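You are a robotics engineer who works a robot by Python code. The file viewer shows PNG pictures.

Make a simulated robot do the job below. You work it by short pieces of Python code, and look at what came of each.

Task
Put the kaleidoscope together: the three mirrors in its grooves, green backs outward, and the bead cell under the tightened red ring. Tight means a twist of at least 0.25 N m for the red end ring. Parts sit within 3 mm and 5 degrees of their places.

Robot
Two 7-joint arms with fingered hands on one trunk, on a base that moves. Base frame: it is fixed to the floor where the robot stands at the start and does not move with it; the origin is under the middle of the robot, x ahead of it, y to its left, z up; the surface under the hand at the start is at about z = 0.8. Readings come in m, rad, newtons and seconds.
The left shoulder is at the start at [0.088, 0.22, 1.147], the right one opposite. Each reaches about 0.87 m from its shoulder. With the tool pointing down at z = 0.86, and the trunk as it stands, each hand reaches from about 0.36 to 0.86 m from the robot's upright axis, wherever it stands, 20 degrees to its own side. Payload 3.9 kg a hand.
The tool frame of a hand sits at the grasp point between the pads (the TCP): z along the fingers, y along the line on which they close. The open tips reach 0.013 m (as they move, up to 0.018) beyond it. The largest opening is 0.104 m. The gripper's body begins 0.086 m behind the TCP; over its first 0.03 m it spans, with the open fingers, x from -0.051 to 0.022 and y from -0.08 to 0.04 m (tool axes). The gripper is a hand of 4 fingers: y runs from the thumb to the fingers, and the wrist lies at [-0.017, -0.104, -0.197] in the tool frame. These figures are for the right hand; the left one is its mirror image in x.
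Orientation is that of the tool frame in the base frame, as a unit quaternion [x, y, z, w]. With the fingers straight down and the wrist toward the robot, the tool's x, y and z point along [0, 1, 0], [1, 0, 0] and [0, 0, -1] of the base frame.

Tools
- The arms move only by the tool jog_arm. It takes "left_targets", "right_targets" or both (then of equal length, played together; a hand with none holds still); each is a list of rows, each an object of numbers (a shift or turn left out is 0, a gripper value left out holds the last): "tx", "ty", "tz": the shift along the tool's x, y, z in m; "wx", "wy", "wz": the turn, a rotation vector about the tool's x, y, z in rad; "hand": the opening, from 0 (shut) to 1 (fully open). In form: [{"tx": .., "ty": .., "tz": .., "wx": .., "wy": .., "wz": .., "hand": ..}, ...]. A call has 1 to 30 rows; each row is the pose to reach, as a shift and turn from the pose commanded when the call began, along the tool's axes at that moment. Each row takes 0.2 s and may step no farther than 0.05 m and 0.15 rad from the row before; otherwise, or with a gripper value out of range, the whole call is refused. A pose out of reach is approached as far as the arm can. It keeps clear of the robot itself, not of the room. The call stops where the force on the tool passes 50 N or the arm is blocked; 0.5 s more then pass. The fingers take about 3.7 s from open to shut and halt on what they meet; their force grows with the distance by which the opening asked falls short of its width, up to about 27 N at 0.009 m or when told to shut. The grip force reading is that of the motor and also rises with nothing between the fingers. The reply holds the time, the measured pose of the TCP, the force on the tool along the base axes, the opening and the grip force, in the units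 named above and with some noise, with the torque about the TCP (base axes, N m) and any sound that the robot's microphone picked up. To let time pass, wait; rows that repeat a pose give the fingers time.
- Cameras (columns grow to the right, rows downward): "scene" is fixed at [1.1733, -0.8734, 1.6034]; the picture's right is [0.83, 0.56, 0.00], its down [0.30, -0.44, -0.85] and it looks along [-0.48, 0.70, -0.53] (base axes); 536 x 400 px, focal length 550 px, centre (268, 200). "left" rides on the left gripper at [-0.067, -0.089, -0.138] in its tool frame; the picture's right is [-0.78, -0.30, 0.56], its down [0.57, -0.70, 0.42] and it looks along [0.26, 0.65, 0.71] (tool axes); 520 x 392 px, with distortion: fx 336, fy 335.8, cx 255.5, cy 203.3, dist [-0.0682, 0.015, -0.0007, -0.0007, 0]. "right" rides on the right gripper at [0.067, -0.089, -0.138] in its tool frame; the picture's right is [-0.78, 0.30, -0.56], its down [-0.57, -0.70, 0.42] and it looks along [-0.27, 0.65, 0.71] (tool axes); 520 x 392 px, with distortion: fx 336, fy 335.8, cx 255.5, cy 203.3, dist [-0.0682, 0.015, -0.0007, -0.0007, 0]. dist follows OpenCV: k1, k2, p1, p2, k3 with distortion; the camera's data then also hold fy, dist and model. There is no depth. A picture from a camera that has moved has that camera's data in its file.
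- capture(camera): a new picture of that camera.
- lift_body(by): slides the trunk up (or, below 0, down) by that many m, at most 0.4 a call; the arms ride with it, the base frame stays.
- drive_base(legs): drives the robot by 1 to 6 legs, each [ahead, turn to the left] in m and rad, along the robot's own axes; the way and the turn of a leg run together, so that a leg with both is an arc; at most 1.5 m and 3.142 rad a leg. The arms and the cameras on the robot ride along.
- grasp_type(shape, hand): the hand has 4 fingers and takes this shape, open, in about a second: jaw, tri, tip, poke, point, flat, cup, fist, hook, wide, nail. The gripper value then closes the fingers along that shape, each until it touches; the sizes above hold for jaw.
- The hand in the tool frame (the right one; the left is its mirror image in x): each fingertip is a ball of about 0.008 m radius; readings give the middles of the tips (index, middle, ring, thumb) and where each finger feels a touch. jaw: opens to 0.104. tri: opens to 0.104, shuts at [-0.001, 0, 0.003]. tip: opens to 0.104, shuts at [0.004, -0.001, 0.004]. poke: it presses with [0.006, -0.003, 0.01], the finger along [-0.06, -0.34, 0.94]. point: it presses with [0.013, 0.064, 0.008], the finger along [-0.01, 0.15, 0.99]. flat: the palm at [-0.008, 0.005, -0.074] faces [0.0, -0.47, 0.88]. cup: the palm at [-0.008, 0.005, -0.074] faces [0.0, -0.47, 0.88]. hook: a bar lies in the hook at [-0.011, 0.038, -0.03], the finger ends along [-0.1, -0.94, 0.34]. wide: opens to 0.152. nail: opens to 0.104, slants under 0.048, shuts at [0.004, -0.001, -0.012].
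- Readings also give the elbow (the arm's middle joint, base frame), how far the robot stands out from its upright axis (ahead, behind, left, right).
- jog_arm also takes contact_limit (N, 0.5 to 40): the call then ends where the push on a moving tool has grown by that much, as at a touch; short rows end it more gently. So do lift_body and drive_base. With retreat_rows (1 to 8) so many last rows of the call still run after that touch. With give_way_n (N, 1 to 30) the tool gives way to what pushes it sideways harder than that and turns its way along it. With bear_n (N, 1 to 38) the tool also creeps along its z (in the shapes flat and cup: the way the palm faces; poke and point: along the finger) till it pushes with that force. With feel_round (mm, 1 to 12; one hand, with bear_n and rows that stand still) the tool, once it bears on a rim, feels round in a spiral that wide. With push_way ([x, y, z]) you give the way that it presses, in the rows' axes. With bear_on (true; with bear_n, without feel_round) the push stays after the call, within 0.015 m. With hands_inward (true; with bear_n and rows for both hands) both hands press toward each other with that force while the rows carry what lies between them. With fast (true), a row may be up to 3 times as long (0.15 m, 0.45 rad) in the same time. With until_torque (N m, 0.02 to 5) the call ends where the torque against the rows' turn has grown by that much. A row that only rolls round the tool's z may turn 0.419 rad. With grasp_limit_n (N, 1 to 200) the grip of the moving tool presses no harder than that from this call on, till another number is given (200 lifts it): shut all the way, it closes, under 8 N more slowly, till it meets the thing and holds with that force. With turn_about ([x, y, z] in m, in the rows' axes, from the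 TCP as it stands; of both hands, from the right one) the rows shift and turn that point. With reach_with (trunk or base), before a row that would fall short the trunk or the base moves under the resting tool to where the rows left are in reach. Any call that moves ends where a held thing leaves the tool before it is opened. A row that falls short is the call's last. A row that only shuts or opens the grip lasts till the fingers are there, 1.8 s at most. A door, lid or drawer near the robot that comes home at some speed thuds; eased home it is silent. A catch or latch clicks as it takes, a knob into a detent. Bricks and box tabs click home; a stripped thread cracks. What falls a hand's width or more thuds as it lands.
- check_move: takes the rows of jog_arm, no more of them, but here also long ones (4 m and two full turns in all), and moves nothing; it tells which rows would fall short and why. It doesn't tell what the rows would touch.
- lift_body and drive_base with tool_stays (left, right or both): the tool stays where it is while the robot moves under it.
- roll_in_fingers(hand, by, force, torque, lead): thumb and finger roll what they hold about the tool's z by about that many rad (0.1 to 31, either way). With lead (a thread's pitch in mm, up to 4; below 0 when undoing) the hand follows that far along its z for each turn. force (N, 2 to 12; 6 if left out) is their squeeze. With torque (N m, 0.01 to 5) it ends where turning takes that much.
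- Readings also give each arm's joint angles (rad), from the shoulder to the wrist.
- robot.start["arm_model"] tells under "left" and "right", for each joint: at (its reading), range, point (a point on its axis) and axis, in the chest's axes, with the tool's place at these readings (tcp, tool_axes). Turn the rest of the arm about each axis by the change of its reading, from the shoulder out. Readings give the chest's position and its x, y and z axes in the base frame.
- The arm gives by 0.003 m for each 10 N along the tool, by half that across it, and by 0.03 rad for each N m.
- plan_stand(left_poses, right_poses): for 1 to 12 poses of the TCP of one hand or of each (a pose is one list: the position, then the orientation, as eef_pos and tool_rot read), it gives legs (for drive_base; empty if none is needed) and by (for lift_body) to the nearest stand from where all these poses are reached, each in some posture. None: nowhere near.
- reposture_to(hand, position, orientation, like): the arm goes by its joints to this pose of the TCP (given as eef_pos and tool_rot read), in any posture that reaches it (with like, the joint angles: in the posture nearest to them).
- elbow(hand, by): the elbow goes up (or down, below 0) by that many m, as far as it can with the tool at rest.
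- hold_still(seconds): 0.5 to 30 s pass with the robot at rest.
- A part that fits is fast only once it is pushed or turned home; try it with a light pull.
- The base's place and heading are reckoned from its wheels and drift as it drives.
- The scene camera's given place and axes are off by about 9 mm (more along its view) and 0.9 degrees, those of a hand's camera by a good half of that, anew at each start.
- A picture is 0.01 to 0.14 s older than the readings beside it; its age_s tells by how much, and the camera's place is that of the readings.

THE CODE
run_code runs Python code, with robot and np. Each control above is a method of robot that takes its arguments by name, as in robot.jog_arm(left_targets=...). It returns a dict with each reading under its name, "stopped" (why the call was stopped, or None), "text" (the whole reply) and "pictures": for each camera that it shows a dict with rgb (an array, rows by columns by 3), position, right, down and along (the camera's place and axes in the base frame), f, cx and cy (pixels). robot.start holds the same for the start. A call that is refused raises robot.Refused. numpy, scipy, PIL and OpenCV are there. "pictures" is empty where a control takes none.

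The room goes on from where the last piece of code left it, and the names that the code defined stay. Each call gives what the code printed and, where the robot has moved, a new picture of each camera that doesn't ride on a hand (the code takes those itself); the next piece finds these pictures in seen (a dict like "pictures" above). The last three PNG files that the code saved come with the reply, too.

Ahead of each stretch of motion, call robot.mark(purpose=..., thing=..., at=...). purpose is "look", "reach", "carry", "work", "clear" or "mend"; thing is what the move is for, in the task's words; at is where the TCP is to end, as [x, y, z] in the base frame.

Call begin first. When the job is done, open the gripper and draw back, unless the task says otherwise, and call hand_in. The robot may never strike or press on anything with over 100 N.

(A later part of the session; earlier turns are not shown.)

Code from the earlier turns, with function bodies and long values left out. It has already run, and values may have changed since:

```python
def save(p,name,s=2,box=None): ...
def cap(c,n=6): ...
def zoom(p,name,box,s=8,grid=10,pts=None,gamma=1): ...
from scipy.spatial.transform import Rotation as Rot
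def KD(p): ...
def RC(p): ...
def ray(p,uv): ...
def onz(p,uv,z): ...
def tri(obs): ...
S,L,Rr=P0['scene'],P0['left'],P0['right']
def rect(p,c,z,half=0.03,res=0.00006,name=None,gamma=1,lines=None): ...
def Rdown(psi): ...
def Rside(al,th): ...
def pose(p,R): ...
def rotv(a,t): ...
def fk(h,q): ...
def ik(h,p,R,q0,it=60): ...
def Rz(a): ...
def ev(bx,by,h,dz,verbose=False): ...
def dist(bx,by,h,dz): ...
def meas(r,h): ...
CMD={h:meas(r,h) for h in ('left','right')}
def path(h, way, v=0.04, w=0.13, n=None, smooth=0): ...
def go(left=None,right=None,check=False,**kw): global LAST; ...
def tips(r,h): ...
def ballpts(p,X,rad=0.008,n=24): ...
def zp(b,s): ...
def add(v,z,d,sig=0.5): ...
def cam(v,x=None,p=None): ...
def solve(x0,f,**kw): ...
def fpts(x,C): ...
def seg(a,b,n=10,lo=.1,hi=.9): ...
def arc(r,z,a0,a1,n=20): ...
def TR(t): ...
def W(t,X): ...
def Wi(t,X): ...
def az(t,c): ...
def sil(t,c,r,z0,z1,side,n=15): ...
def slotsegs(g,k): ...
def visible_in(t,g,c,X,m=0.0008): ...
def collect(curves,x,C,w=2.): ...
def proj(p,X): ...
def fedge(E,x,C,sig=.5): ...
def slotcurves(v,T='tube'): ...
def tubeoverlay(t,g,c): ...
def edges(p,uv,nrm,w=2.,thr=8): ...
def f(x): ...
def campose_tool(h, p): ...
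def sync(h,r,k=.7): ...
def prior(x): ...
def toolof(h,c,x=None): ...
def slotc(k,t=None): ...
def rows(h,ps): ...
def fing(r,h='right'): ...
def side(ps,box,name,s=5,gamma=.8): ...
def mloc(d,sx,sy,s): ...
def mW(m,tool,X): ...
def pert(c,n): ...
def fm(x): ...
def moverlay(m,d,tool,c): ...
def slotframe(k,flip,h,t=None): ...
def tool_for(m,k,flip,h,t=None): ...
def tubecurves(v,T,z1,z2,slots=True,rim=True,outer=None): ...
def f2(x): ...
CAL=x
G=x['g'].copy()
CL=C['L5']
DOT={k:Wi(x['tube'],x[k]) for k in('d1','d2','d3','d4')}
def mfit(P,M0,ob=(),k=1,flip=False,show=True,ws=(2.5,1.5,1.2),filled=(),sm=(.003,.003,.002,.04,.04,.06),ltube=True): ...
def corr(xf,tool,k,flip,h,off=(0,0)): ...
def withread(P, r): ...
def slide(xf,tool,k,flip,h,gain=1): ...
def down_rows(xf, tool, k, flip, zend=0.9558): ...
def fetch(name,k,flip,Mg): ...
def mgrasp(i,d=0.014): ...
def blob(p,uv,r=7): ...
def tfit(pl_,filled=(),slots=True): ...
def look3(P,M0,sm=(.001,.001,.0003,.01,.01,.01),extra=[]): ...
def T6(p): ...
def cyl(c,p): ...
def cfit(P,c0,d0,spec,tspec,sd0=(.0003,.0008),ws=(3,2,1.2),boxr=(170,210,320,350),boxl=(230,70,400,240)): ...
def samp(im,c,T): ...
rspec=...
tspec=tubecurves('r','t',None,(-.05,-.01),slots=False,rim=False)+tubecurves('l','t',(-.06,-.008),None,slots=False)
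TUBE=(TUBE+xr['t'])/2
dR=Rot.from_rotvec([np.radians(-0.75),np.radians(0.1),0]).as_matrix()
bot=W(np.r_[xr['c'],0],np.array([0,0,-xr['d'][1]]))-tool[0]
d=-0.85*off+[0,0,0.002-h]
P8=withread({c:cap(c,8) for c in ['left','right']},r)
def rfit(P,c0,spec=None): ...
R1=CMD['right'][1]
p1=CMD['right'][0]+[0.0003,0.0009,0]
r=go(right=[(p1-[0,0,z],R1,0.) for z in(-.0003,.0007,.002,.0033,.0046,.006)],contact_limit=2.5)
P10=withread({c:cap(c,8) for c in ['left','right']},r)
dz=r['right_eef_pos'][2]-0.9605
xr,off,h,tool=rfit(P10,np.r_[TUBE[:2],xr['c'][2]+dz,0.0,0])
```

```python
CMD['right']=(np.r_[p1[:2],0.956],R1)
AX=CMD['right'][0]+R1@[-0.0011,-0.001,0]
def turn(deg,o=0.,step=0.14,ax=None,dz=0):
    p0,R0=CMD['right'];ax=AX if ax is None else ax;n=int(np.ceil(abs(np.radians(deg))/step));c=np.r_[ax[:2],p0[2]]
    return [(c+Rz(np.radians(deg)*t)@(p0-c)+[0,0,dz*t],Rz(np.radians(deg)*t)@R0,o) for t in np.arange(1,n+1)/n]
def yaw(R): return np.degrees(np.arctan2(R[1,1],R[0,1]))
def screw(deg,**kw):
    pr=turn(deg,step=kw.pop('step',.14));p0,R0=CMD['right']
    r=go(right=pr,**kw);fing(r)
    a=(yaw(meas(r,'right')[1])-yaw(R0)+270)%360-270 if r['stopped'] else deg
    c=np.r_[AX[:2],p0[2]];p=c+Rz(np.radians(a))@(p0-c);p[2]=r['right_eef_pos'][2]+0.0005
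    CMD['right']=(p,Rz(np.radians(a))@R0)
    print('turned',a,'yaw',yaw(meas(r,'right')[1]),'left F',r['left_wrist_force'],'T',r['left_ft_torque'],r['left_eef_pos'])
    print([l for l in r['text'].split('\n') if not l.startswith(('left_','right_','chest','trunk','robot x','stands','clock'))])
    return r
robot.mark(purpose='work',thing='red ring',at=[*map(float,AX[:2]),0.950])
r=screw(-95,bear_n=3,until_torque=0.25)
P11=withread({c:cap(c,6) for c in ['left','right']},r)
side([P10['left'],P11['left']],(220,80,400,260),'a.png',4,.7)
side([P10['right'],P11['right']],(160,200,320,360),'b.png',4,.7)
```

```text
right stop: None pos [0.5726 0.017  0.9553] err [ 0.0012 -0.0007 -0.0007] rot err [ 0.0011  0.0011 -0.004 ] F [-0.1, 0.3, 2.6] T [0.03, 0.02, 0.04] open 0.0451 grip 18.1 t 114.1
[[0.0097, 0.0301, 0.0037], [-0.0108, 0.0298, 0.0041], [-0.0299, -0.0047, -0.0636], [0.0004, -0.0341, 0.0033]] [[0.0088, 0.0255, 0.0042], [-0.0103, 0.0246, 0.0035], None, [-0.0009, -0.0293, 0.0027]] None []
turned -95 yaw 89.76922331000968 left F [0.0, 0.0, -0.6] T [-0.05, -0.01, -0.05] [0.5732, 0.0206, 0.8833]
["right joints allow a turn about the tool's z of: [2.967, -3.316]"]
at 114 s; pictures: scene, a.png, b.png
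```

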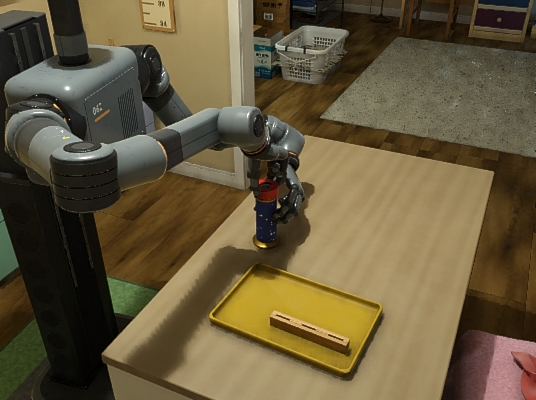

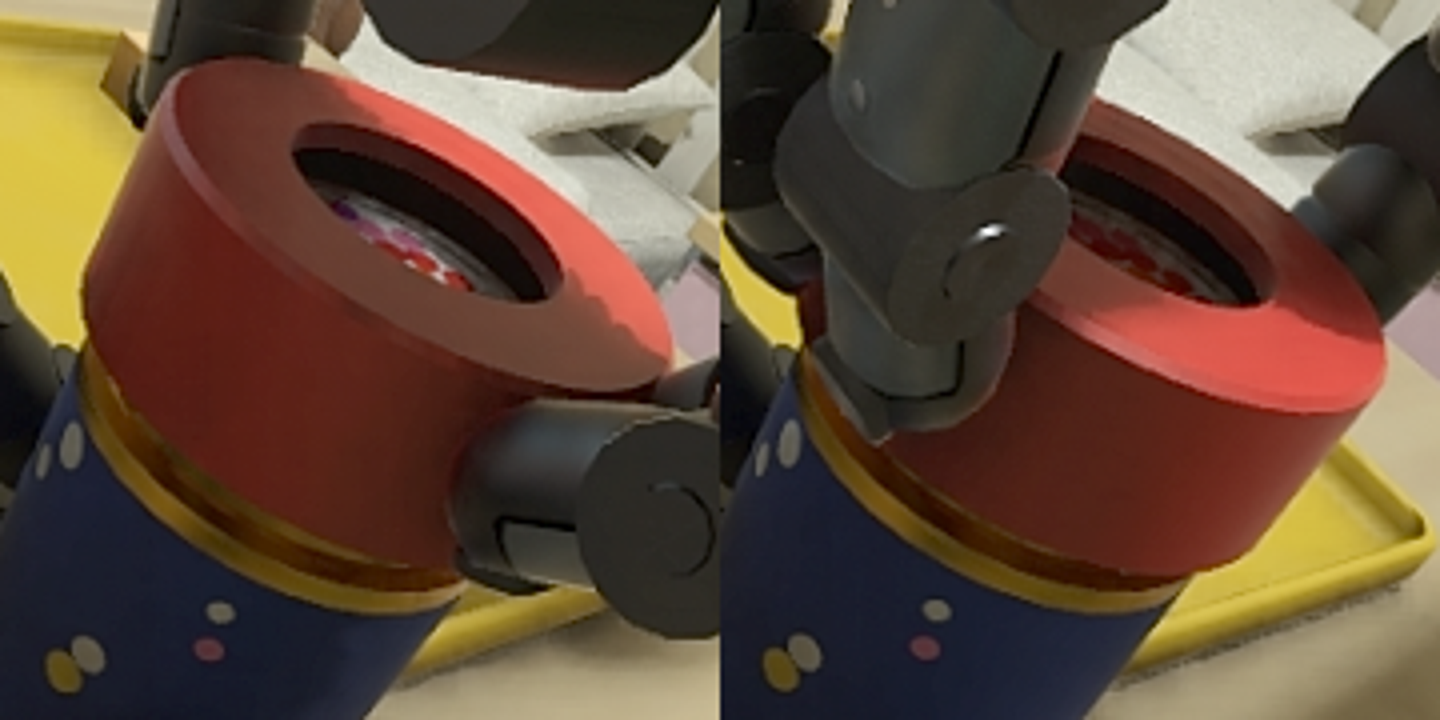

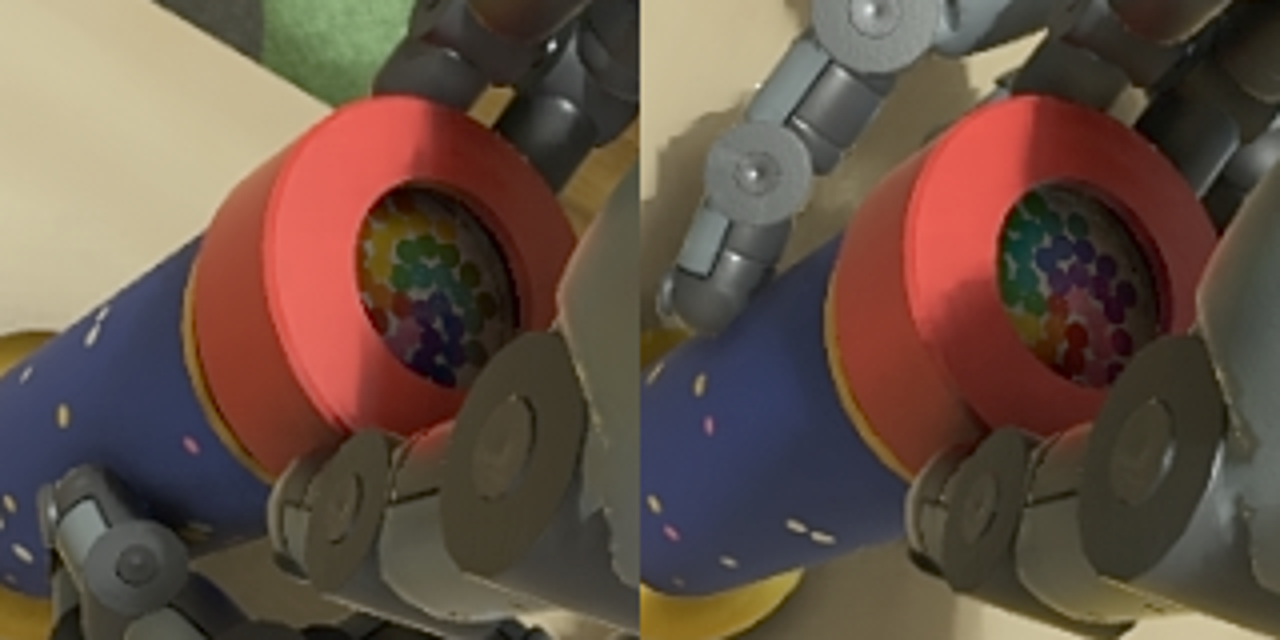

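```python
r=screw(-95,bear_n=3,until_torque=0.25)
P12=withread({c:cap(c,6) for c in ['left','right']},r)
def ringz(P,z0):
    c={'l':dict(CL,rgb=P['left']['rgb'])};T=lambda x:np.r_[x['c'],0]
    cu=[('l',lambda x,c:W(T(x),arc(CAL['rr'][0],0,0,345,36))),('l',lambda x,c:W(T(x),arc(.0276,-.0215,az(T(x),c)-70,az(T(x),c)+70,24)))]+[('l',lambda x,c,s_=s_:sil(T(x),c,.0279,-.018,-.003,s_,8)) for s_ in(1,-1)]
    best=None
    for dz in(-.001,0,.001):
        c0=np.r_[TUBE[:2],z0+dz,TUBE[3:5]];x=dict(c=c0.copy())
        for w in(3,2,1.2):
            EE=collect(cu,x,c,w);x,sd,s=solve(x,lambda x:np.concatenate(fedge(EE,x,c)+[(x['c']-c0)/[.0005,.0005,.003,.02,.02]]),loss='soft_l1')
        sc=(np.abs(s.fun)<1).sum()
        if best is None or sc>best[0]: best=(sc,x['c'])
    print('ring top',best[1][:3],'tilt',np.degrees(best[1][3:]),'inliers',best[0],'dot',blob(c['l'],proj(CL,W(TUBE,DOT['d4'])),7));return best[1]
ringz(P10,.9585);ringz(P11,.9575);ringz(P12,.9565)
side([P10['left'],P12['left']],(220,80,400,260),'a.png',4,.7)
save(P12['right'],'b.png')
```

```text
right stop: None pos [0.5736 0.0181 0.9543] err [ 0.      0.0004 -0.0015] rot err [-0.0001 -0.0008  0.001 ] F [-0.8, 0.8, 2.5] T [0.03, 0.06, 0.04] open 0.045 grip 17.9 t 117.0
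[[0.0094, 0.0297, 0.0044], [-0.0108, 0.0298, 0.0041], [-0.0299, -0.0047, -0.0636], [-0.0014, -0.0331, 0.0029]] [[0.0084, 0.0242, 0.0042], [-0.0103, 0.0246, 0.0049], None, [-0.0032, -0.0282, 0.0026]] None []
turned -95 yaw -4.9452750981094 left F [0.4, -0.7, 0.5] T [0.02, 0.0, -0.01] [0.5733, 0.0203, 0.8833]
["right joints allow a turn about the tool's z of: [0.873, -4.887]"]
ring top [0.5722 0.0164 0.9587] tilt [-0.2558 -0.1014] inliers 66 dot [271.9863 241.3654]
ring top [0.5722 0.0172 0.9581] tilt [-0.3402 -0.1933] inliers 51 dot [270.8296 241.4137]
ring top [0.5722 0.0165 0.9573] tilt [-0.1232  0.1994] inliers 64 dot [271.361  241.3019]
at 117 s; pictures: scene, a.png, b.png
```

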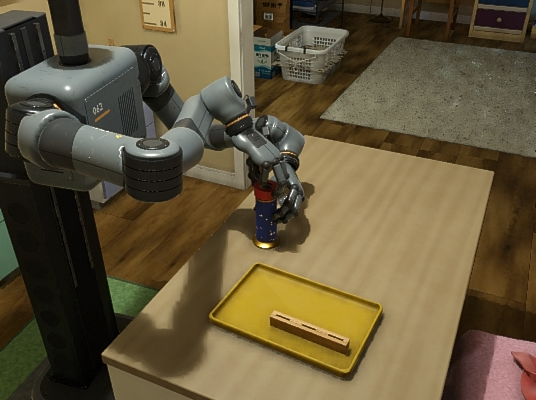

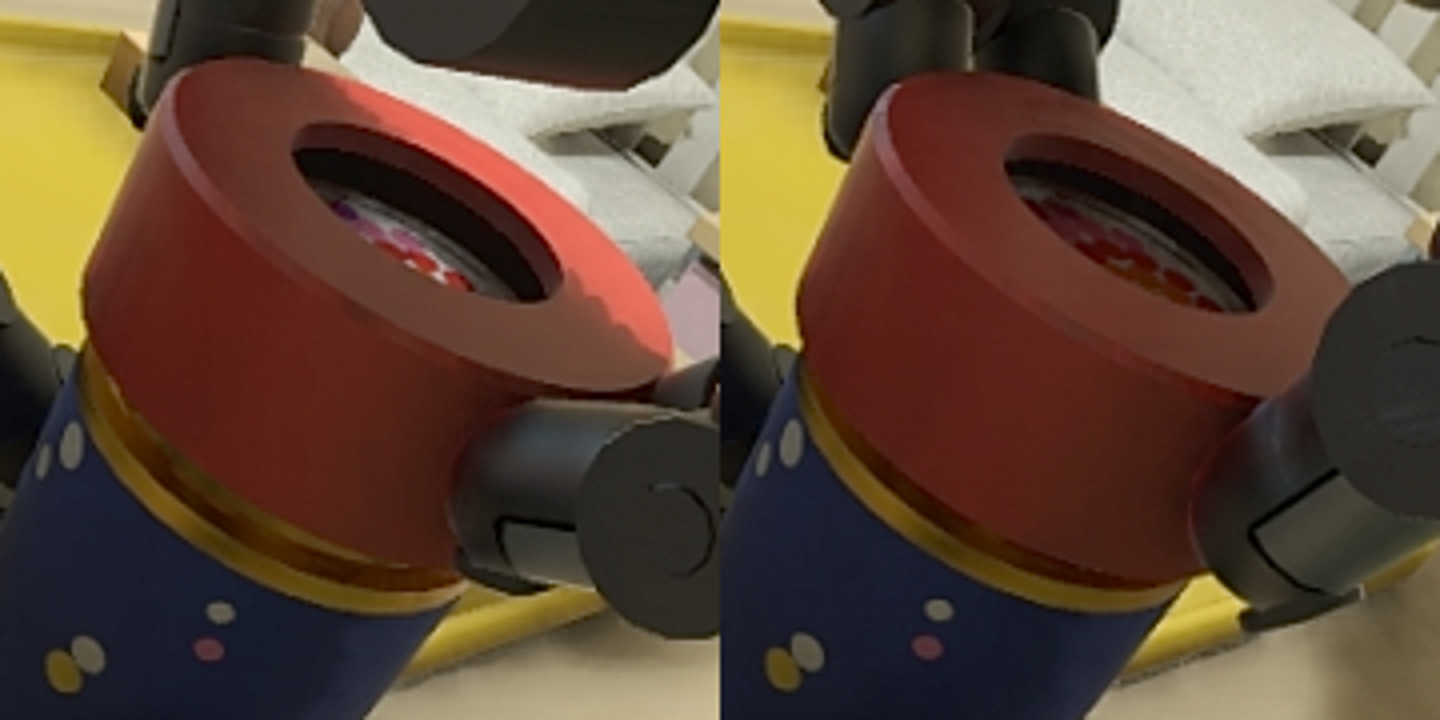

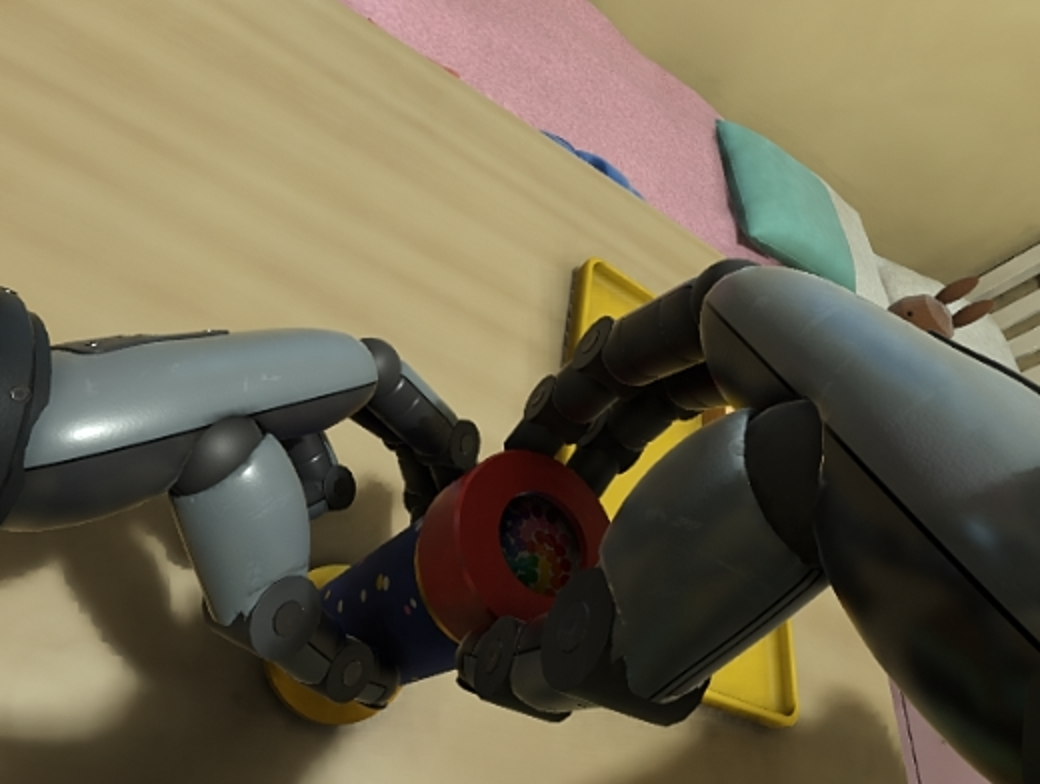

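```python
def regrip(deg):
    r=go(right=[(*CMD['right'],0.66)]+turn(deg,0.66,0.146))
    if r['stopped']: return r
    r=go(right=[(*CMD['right'],0.)],grasp_limit_n=18);fing(r);return r
r=regrip(190)
if not r['stopped']:
    ringz({'left':cap('left',4)},.9573)
    r=screw(-190,bear_n=3,until_torque=0.25)
P13=withread({c:cap(c,6) for c in ['left','right']},r)
ringz(P13,.956)
side([P12['left'],P13['left']],(220,80,400,260),'a.png',4,.7)
```

```text
right stop: None pos [0.571  0.0153 0.951 ] err [-0.0006 -0.0002 -0.0038] rot err [-0.004   0.0004  0.0018] F [0.6, -0.3, 0.5] T [0.0, -0.02, 0.0] open 0.0683 grip 0.2 t 123.1
right stop: None pos [0.5712 0.0153 0.9507] err [-0.0004 -0.0002 -0.0041] rot err [-0.0068  0.0002 -0.001 ] F [0.0, 0.1, -0.4] T [-0.03, -0.07, -0.05] open 0.0464 grip 17.7 t 124.8
[[0.0091, 0.0294, 0.004], [-0.0102, 0.0303, 0.004], [-0.0304, -0.007, -0.0594], [-0.0001, -0.034, 0.0032]] [[0.0089, 0.0244, 0.004], [-0.0089, 0.0254, 0.0032], None, [0.0006, -0.0297, 0.0034]] [0.33, -0.01, 0.07] []
ring top [0.5721 0.0165 0.9573] tilt [-0.0082  0.2708] inliers 50 dot [272.0528 241.465 ]
right stop: None pos [0.5736 0.0178 0.9496] err [ 0.      0.0001 -0.0052] rot err [-0.003  -0.0035 -0.0019] F [-0.1, -0.9, 2.5] T [-0.01, 0.03, 0.04] open 0.0447 grip 17.7 t 130.1
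[[0.009, 0.0302, 0.004], [-0.0105, 0.0294, 0.0037], [-0.0298, -0.0033, -0.0639], [-0.0001, -0.034, 0.0032]] [[0.0097, 0.0242, 0.0039], [-0.0095, 0.0251, 0.0037], None, [0.0014, -0.0289, 0.0027]] None []
turned -190 yaw -5.107731951170096 left F [-0.3, 1.2, 0.1] T [0.01, -0.04, -0.04] [0.5731, 0.0207, 0.8833]
["right joints allow a turn about the tool's z of: [0.873, -4.887]"]
ring top [0.572  0.0166 0.9557] tilt [-0.2382  0.1801] inliers 60 dot [271.9391 241.3306]
at 130 s; pictures: scene, a.png
```

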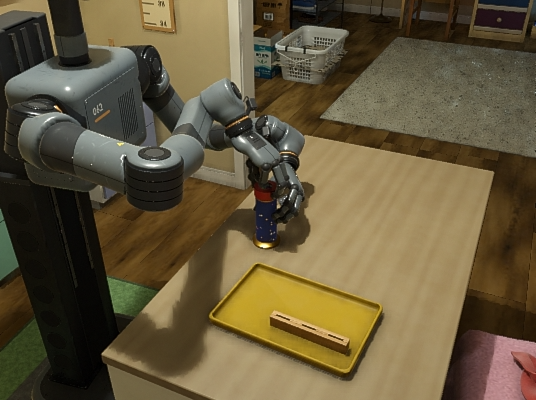

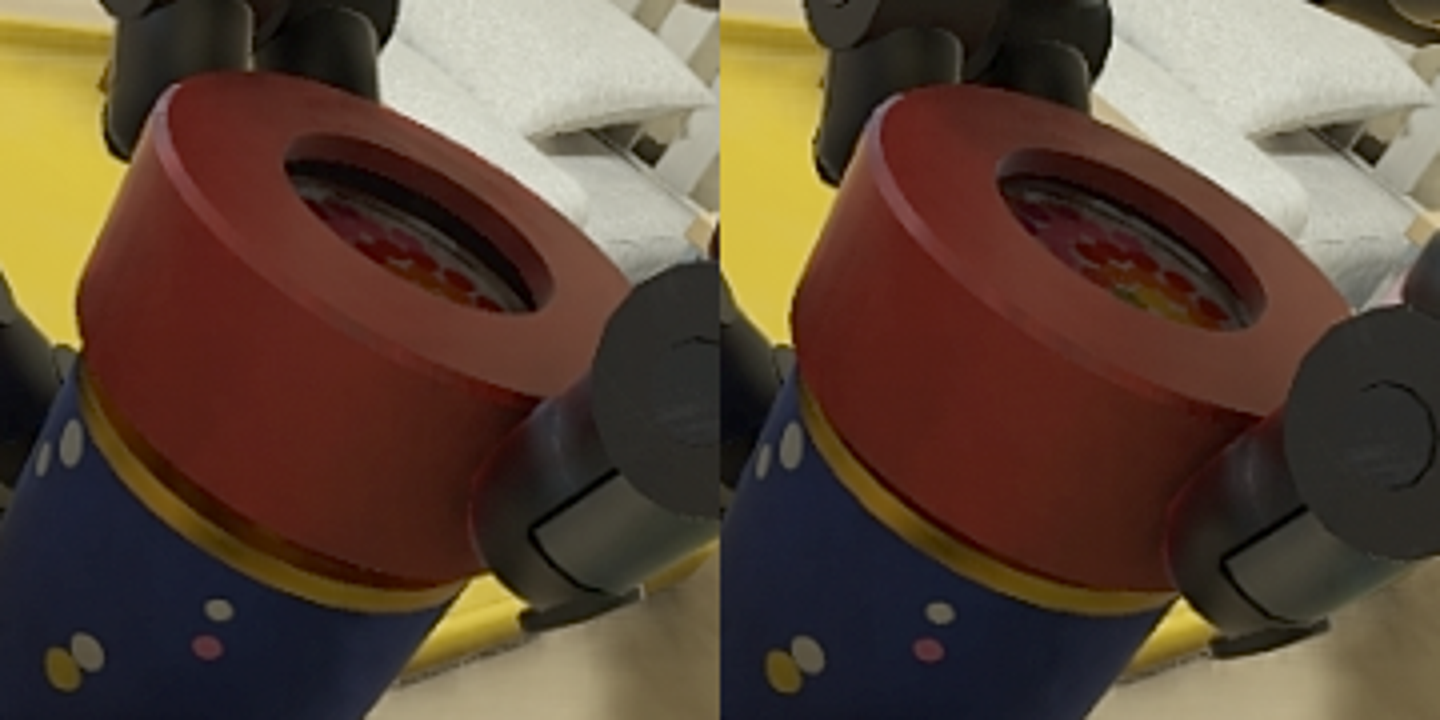

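```python
def regrip(deg,dz=0.003):
    p0,R0=CMD['right']
    r=go(right=[(p0,R0,0.66)]+turn(deg,0.66,0.146,dz=dz))
    if r['stopped']: return r
    r=go(right=[(*CMD['right'],0.)],grasp_limit_n=18);fing(r);return r
r=regrip(190)
if not r['stopped']:
    r=screw(-190,bear_n=3,until_torque=0.15,step=0.112)
P14=withread({c:cap(c,6) for c in ['left','right']},r)
ringz(P14,.9542)
side([P13['left'],P14['left']],(220,80,400,260),'a.png',4,.7)
```

```text
right stop: None pos [0.5711 0.0165 0.9511] err [-0.0005  0.001  -0.002 ] rot err [-0.0041  0.0032  0.0018] F [-0.2, 0.0, 0.2] T [0.04, 0.02, 0.01] open 0.0668 grip 0.1 t 136.4
right stop: None pos [0.5715 0.0166 0.9511] err [-0.0001  0.0011 -0.002 ] rot err [-0.0055  0.0017  0.0018] F [1.7, 0.2, 0.6] T [-0.02, -0.04, -0.03] open 0.046 grip 18.1 t 138.1
[[0.0086, 0.0303, 0.0037], [-0.0109, 0.031, 0.0044], [-0.0302, -0.007, -0.0605], [-0.0003, -0.0337, 0.0028]] [[0.007, 0.0247, 0.004], [-0.0093, 0.0267, 0.0034], None, [-0.0012, -0.0278, 0.0029]] [0.24, -0.24, 0.04] []
right stop: None pos [0.573  0.0182 0.9493] err [-0.0006  0.0005 -0.0038] rot err [-0.0057 -0.0005 -0.0047] F [0.5, 0.0, 3.2] T [-0.01, -0.03, 0.05] open 0.0453 grip 18.5 t 144.6
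[[0.0086, 0.0303, 0.0037], [-0.0109, 0.031, 0.0044], [-0.03, -0.0043, -0.0645], [-0.0003, -0.0337, 0.0028]] [[0.0073, 0.0255, 0.0039], [-0.0087, 0.0263, 0.0041], None, [-0.001, -0.0275, 0.0038]] None []
turned -190 yaw -5.268473715258019 left F [-0.9, 1.2, -0.9] T [0.01, 0.0, -0.03] [0.573, 0.0207, 0.8833]
["right joints allow a turn about the tool's z of: [0.873, -4.887]"]
ring top [0.5721 0.0165 0.954 ] tilt [-0.0673  0.011 ] inliers 65 dot [271.6735 241.3133]
at 145 s; pictures: scene, a.png
```

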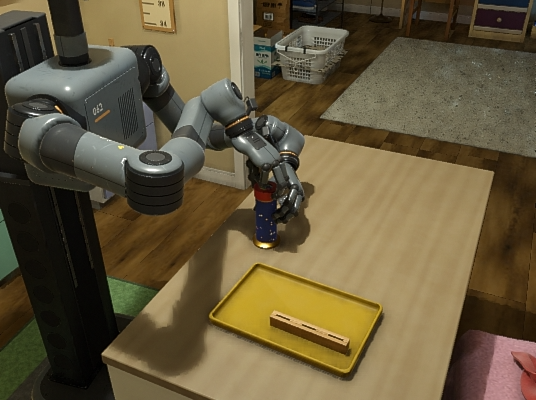

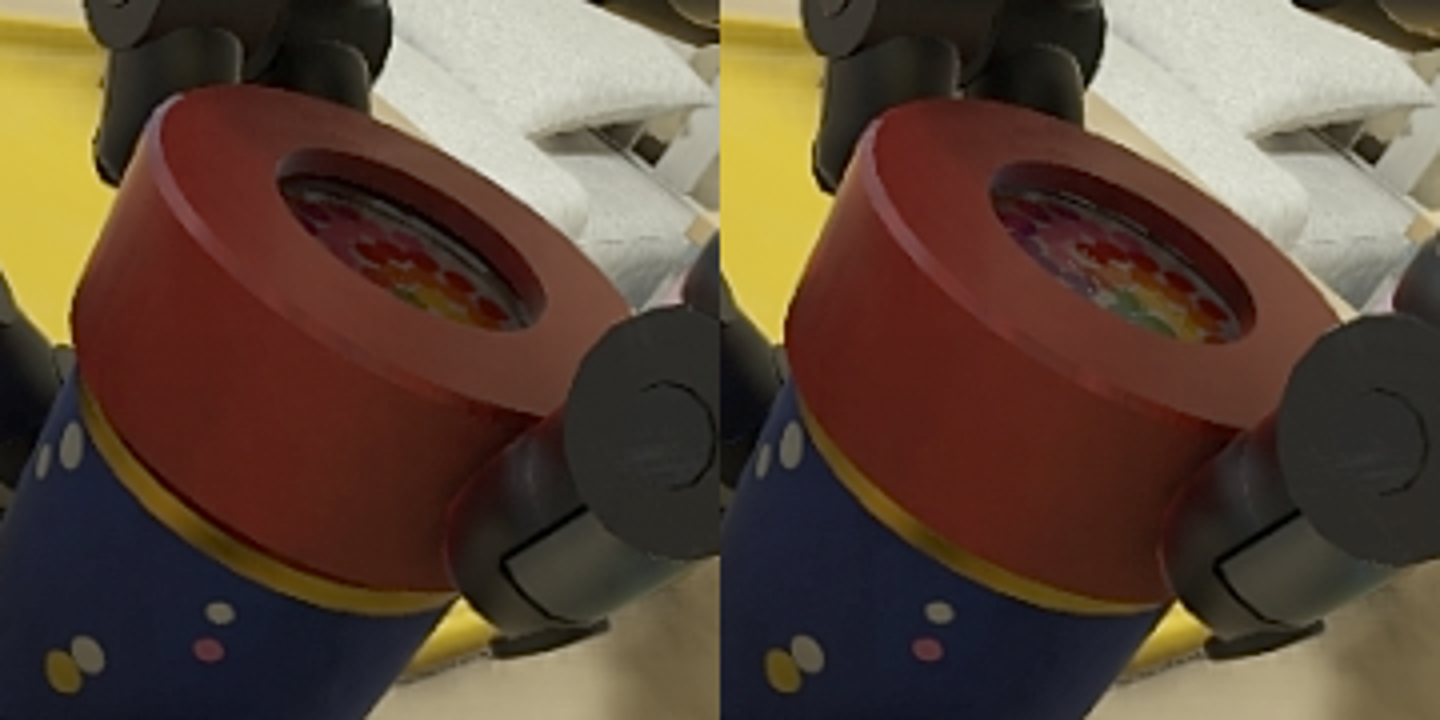

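```python
r=regrip(170,0.002)
if not r['stopped']:
    r=screw(-120,bear_n=3,until_torque=0.15,step=0.07)
P15=withread({c:cap(c,6) for c in ['left','right']},r)
ringz(P15,.9533)
side([P14['left'],P15['left']],(220,80,400,260),'a.png',4,.7)
```

```text
right stop: None pos [0.5714 0.0164 0.9483] err [ 0.0002  0.0005 -0.0035] rot err [-0.0016  0.0013  0.0008] F [-0.8, -0.7, -0.7] T [0.02, 0.0, 0.03] open 0.0674 grip 0.1 t 150.5
right stop: None pos [0.5715 0.0165 0.948 ] err [ 0.0003  0.0006 -0.0038] rot err [-0.0044  0.0017 -0.0036] F [-0.1, -1.1, -0.2] T [-0.02, -0.03, -0.04] open 0.0461 grip 18.1 t 152.4
[[0.0094, 0.0286, 0.0032], [-0.0106, 0.0291, 0.0024], [-0.0304, -0.007, -0.0593], [-0.0001, -0.0352, 0.0028]] [[0.0082, 0.0236, 0.0037], [-0.0093, 0.0244, 0.0031], None, [-0.0006, -0.0291, 0.0029]] [0.09, 0.06, -0.05] []
right stop: None pos [0.5715 0.0174 0.9464] err [-0.0009 -0.0008 -0.0054] rot err [-0.001   0.0017 -0.0031] F [2.9, 0.3, 1.2] T [0.0, 0.02, 0.06] open 0.0456 grip 18.2 t 159.0
[[0.0094, 0.0286, 0.0032], [-0.0111, 0.0289, 0.0035], [-0.0293, -0.004, -0.0655], [-0.0001, -0.0352, 0.0028]] [[0.0092, 0.0245, 0.0044], [-0.0082, 0.0237, 0.0039], None, [0.0008, -0.029, 0.0034]] None []
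turned -120 yaw 44.82163533643817 left F [-2.4, -1.3, 0.5] T [0.0, -0.04, -0.03] [0.5729, 0.0204, 0.8832]
["right joints allow a turn about the tool's z of: [1.745, -4.014]"]
ring top [0.5717 0.0166 0.9531] tilt [-0.0323 -0.1773] inliers 64 dot [272.1556 241.4882]
at 159 s; pictures: scene, a.png
```

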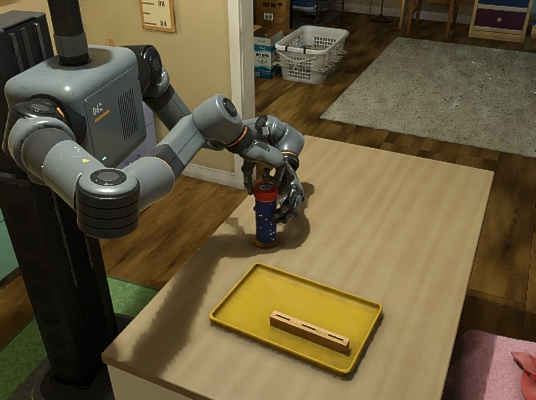

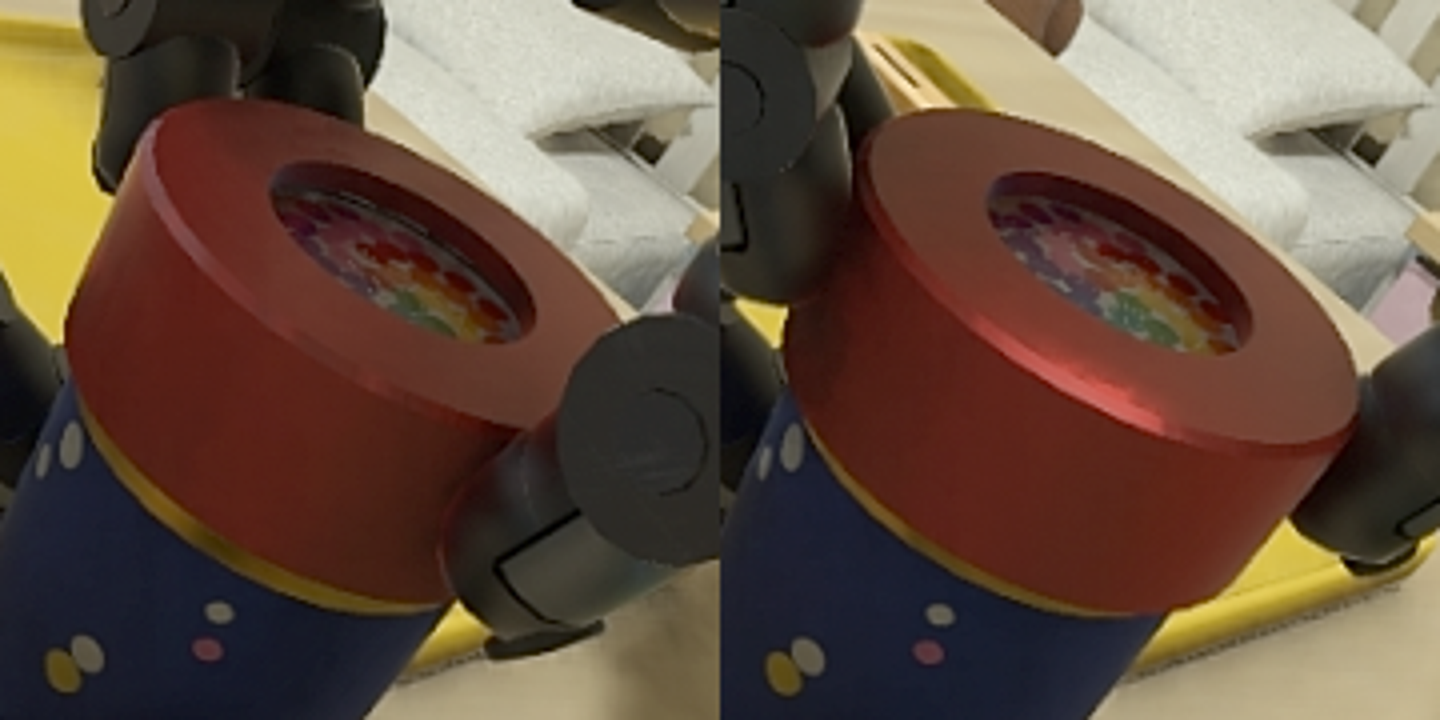

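```python
r=screw(-55,bear_n=3,until_torque=0.18,step=0.05)
P16=withread({c:cap(c,6) for c in ['left','right']},r)
ringz(P16,.9528)
side([P15['left'],P16['left']],(220,80,400,260),'a.png',4,.7)
```

```text
right stop: stopped in row 20 (right hand): the torque grew by the amount asked; the commanded pose is now the measured one pos [0.5729 0.0171 0.9481] err [-0.0007 -0.0005  0.0012] rot err [-0.0059 -0.0029  0.0557] F [-0.5, -0.2, 0.6] T [0.0, -0.04, 0.19] open 0.0452 grip 17.4 t 163.6
[[0.0094, 0.0286, 0.0032], [-0.0111, 0.0289, 0.0035], [-0.0293, -0.004, -0.0655], [-0.0001, -0.0352, 0.0028]] [[0.0094, 0.0244, 0.0044], [-0.0095, 0.0241, 0.0037], None, [0.0015, -0.0285, 0.0036]] None []
turned -51.80939515358699 yaw -6.810458317629216 left F [0.0, -0.3, 0.5] T [0.03, 0.03, -0.15] [0.5732, 0.0209, 0.8833]
["right joints allow a turn about the tool's z of: [0.873, -5.061]", 'stopped in row 20 (right hand): the torque grew by the amount asked; the commanded pose is now the measured one']
ring top [0.5718 0.0167 0.9525] tilt [0.0317 0.2183] inliers 50 dot [270.2065 241.422 ]
at 164 s; pictures: scene, a.png
```

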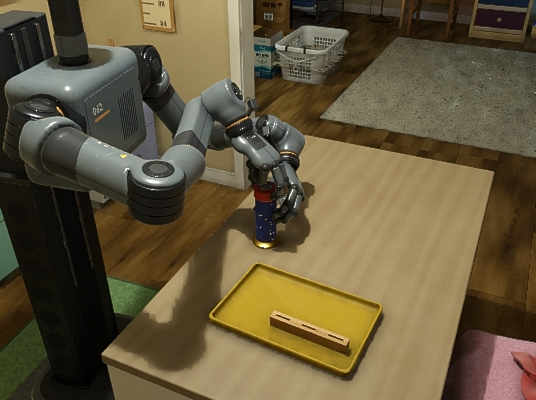

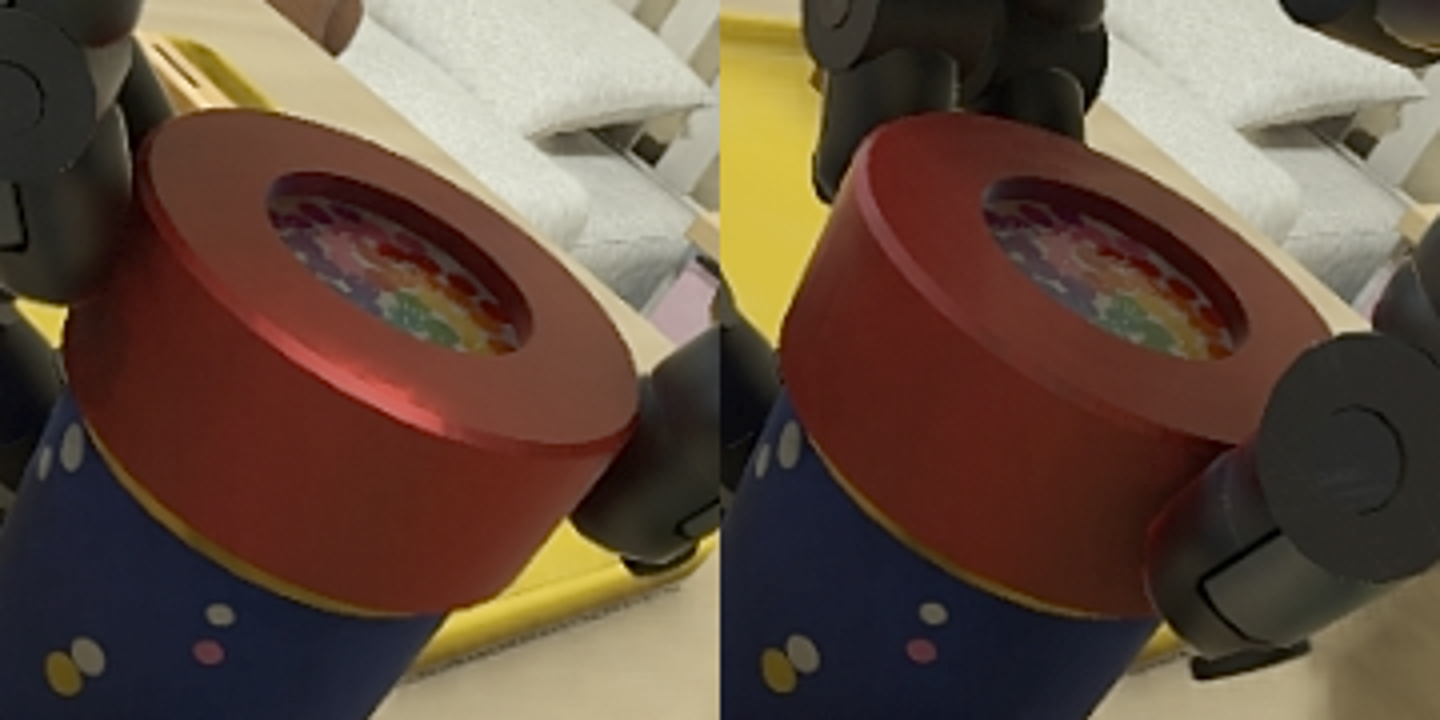

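```python
go(right=turn(-27,step=.025),check=True)
r=screw(-27,until_torque=0.2,step=0.025)
P17=withread({c:cap(c,6) for c in ['left','right']},r)
ringz(P17,.9525)
side([P16['left'],P17['left']],(220,80,400,260),'a.png',4,.7)
```

```text
every row is in reach
right fingertips at the last pose, as now bent (base frame): [[0.602, 0.008, 0.943], [0.591, -0.009, 0.943], [0.552, -0.006, 1.012], [0.544, 0.036, 0.944]]
right stop: stopped in row 6 (right hand): the torque grew by the amount asked; the commanded pose is now the measured one pos [0.5731 0.0176 0.9483] err [-0.0008  0.0005 -0.0003] rot err [-0.0087 -0.0002  0.3591] F [-1.0, -1.4, -0.4] T [-0.01, 0.02, 0.35] open 0.0447 grip 18.4 t 166.3
[[0.0094, 0.0286, 0.0032], [-0.0111, 0.0289, 0.0035], [-0.0293, -0.004, -0.0655], [-0.0001, -0.0352, 0.0028]] [[0.0093, 0.0244, 0.0037], [-0.0093, 0.0243, 0.0036], None, [0.0005, -0.0294, 0.0035]] None []
turned -6.425568289401781 yaw -13.236026607030984 left F [0.1, 0.3, -1.0] T [0.02, -0.03, -0.34] [0.5725, 0.0222, 0.8832]
["right joints allow a turn about the tool's z of: [0.698, -5.061]", 'stopped in row 6 (right hand): the torque grew by the amount asked; the commanded pose is now the measured one']
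ring top [0.5719 0.0167 0.9525] tilt [-0.4565  0.0506] inliers 47 dot [268.4499 240.8228]
at 166 s; pictures: scene, a.png
```

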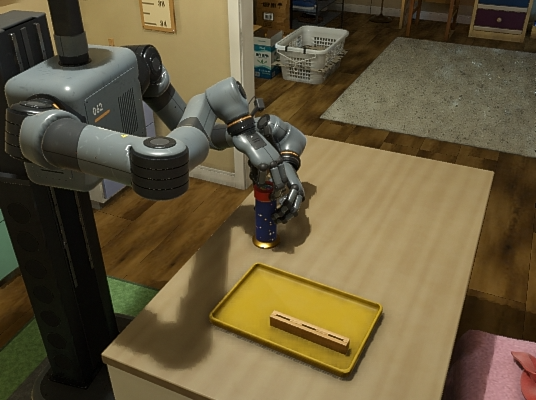

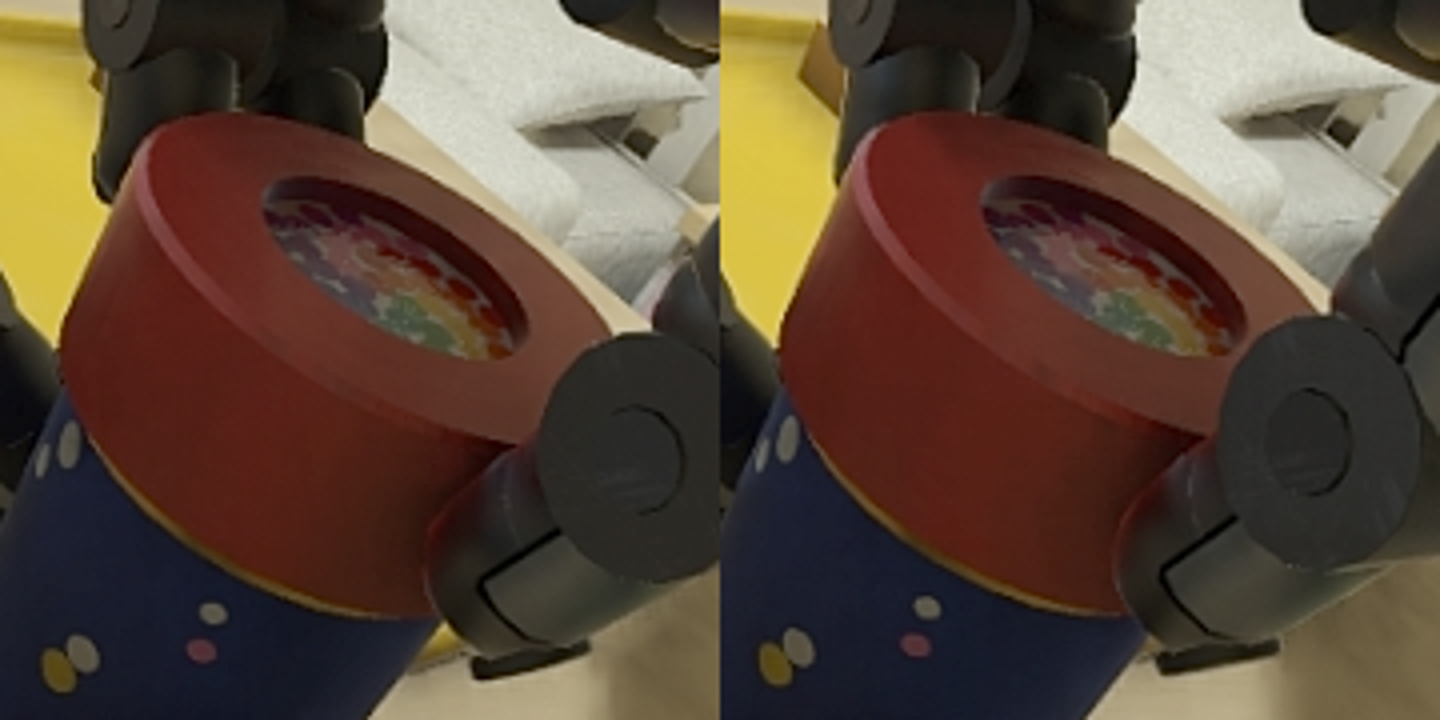

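```python
p0,R0=CMD['right'];pe=np.array([0.60,-0.12,1.09])
robot.mark(purpose='clear',thing='red ring',at=pe.tolist())
r=go(right=[(p0,R0,0.7)]);fing(r);print(r['left_ft_torque'],r['left_wrist_force'])
r=go(right=path('right',[(p0+[0,0,0.04],R0,0.7),(pe,Rdown(15),1.0)],v=0.022,smooth=.8))
pl0,Rl0=CMD['left'];hb=np.array([np.cos(np.radians(80)),np.sin(np.radians(80)),0]);ple=pl0+0.125*hb+[0,0,0.07]
robot.mark(purpose='clear',thing='kaleidoscope tube',at=ple.tolist())
r=go(left=[(pl0,Rl0,0.7)]);fing(r,'left')
r=go(left=path('left',[(pl0+0.05*hb+[0,0,0.015],Rl0,0.85),(ple,Rl0,1.0)],v=0.018,smooth=.8))
PF={c:cap(c) for c in ['left','right','scene']}
print([l for l in r['text'].split('\n') if not l.startswith(('left_','right_','chest','trunk','robot x','stands'))])
clf=cam('left',p=PF['left']);crf=cam('right',p=PF['right'])
rg=np.r_[TUBE[:2],0.9525,.0279,.0215]
zoom(clf,'a.png',(200,150,440,392),4,gamma=.8,pts=np.r_[cyl(clf,rg),tubeoverlay(TUBE,G,clf)[267:]])
save(PF['right'],'b.png')
side([S,PF['scene']],(195,170,395,385),'c.png',3.5,1)
```

```text
right stop: None pos [0.5738 0.0174 0.9473] err [ 0.0001 -0.0001 -0.0015] rot err [-0.0056 -0.002  -0.01  ] F [0.6, -0.4, 0.4] T [-0.01, -0.02, -0.01] open 0.0711 grip 0.1 t 168.0
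[[0.0109, 0.0434, 0.0043], [-0.0118, 0.0444, 0.003], [-0.0298, -0.0072, -0.0543], [0.0007, -0.045, 0.0033]] None [-0.21, -0.42, -0.2] []
[0.0, -0.16, 0.0] [1.5, -1.0, 0.2]
right stop: None pos [ 0.5973 -0.1201  1.0886] err [-0.0027 -0.0001 -0.0014] rot err [-0.0052 -0.0035 -0.008 ] F [-0.7, 0.0, -0.3] T [0.01, -0.02, -0.03] open 0.1017 grip 0.1 t 170.6
left stop: None pos [0.5728 0.0219 0.8832] err [-0.0011  0.0022 -0.0006] rot err [ 0.007  -0.0041 -0.0214] F [-0.3, -1.2, -0.9] T [-0.01, -0.01, -0.03] open 0.0757 grip 0.2 t 172.0
[[-0.0111, 0.044, 0.004], [0.011, 0.0436, 0.0043], [0.03, -0.0072, -0.0543], [0.0003, -0.0461, 0.0029]] None [-0.19, 0.2, -0.35] []
left stop: None pos [0.5961 0.144  0.9557] err [0.0005 0.0012 0.0019] rot err [ 0.007  -0.0041 -0.0214] F [0.4, 0.5, -0.1] T [-0.01, 0.01, -0.02] open 0.0993 grip 0.1 t 174.2
['clock: 174.2', "left joints allow a turn about the tool's z of: [1.571, -2.793]"]
at 174 s; pictures: scene, a.png, b.png, c.png
```

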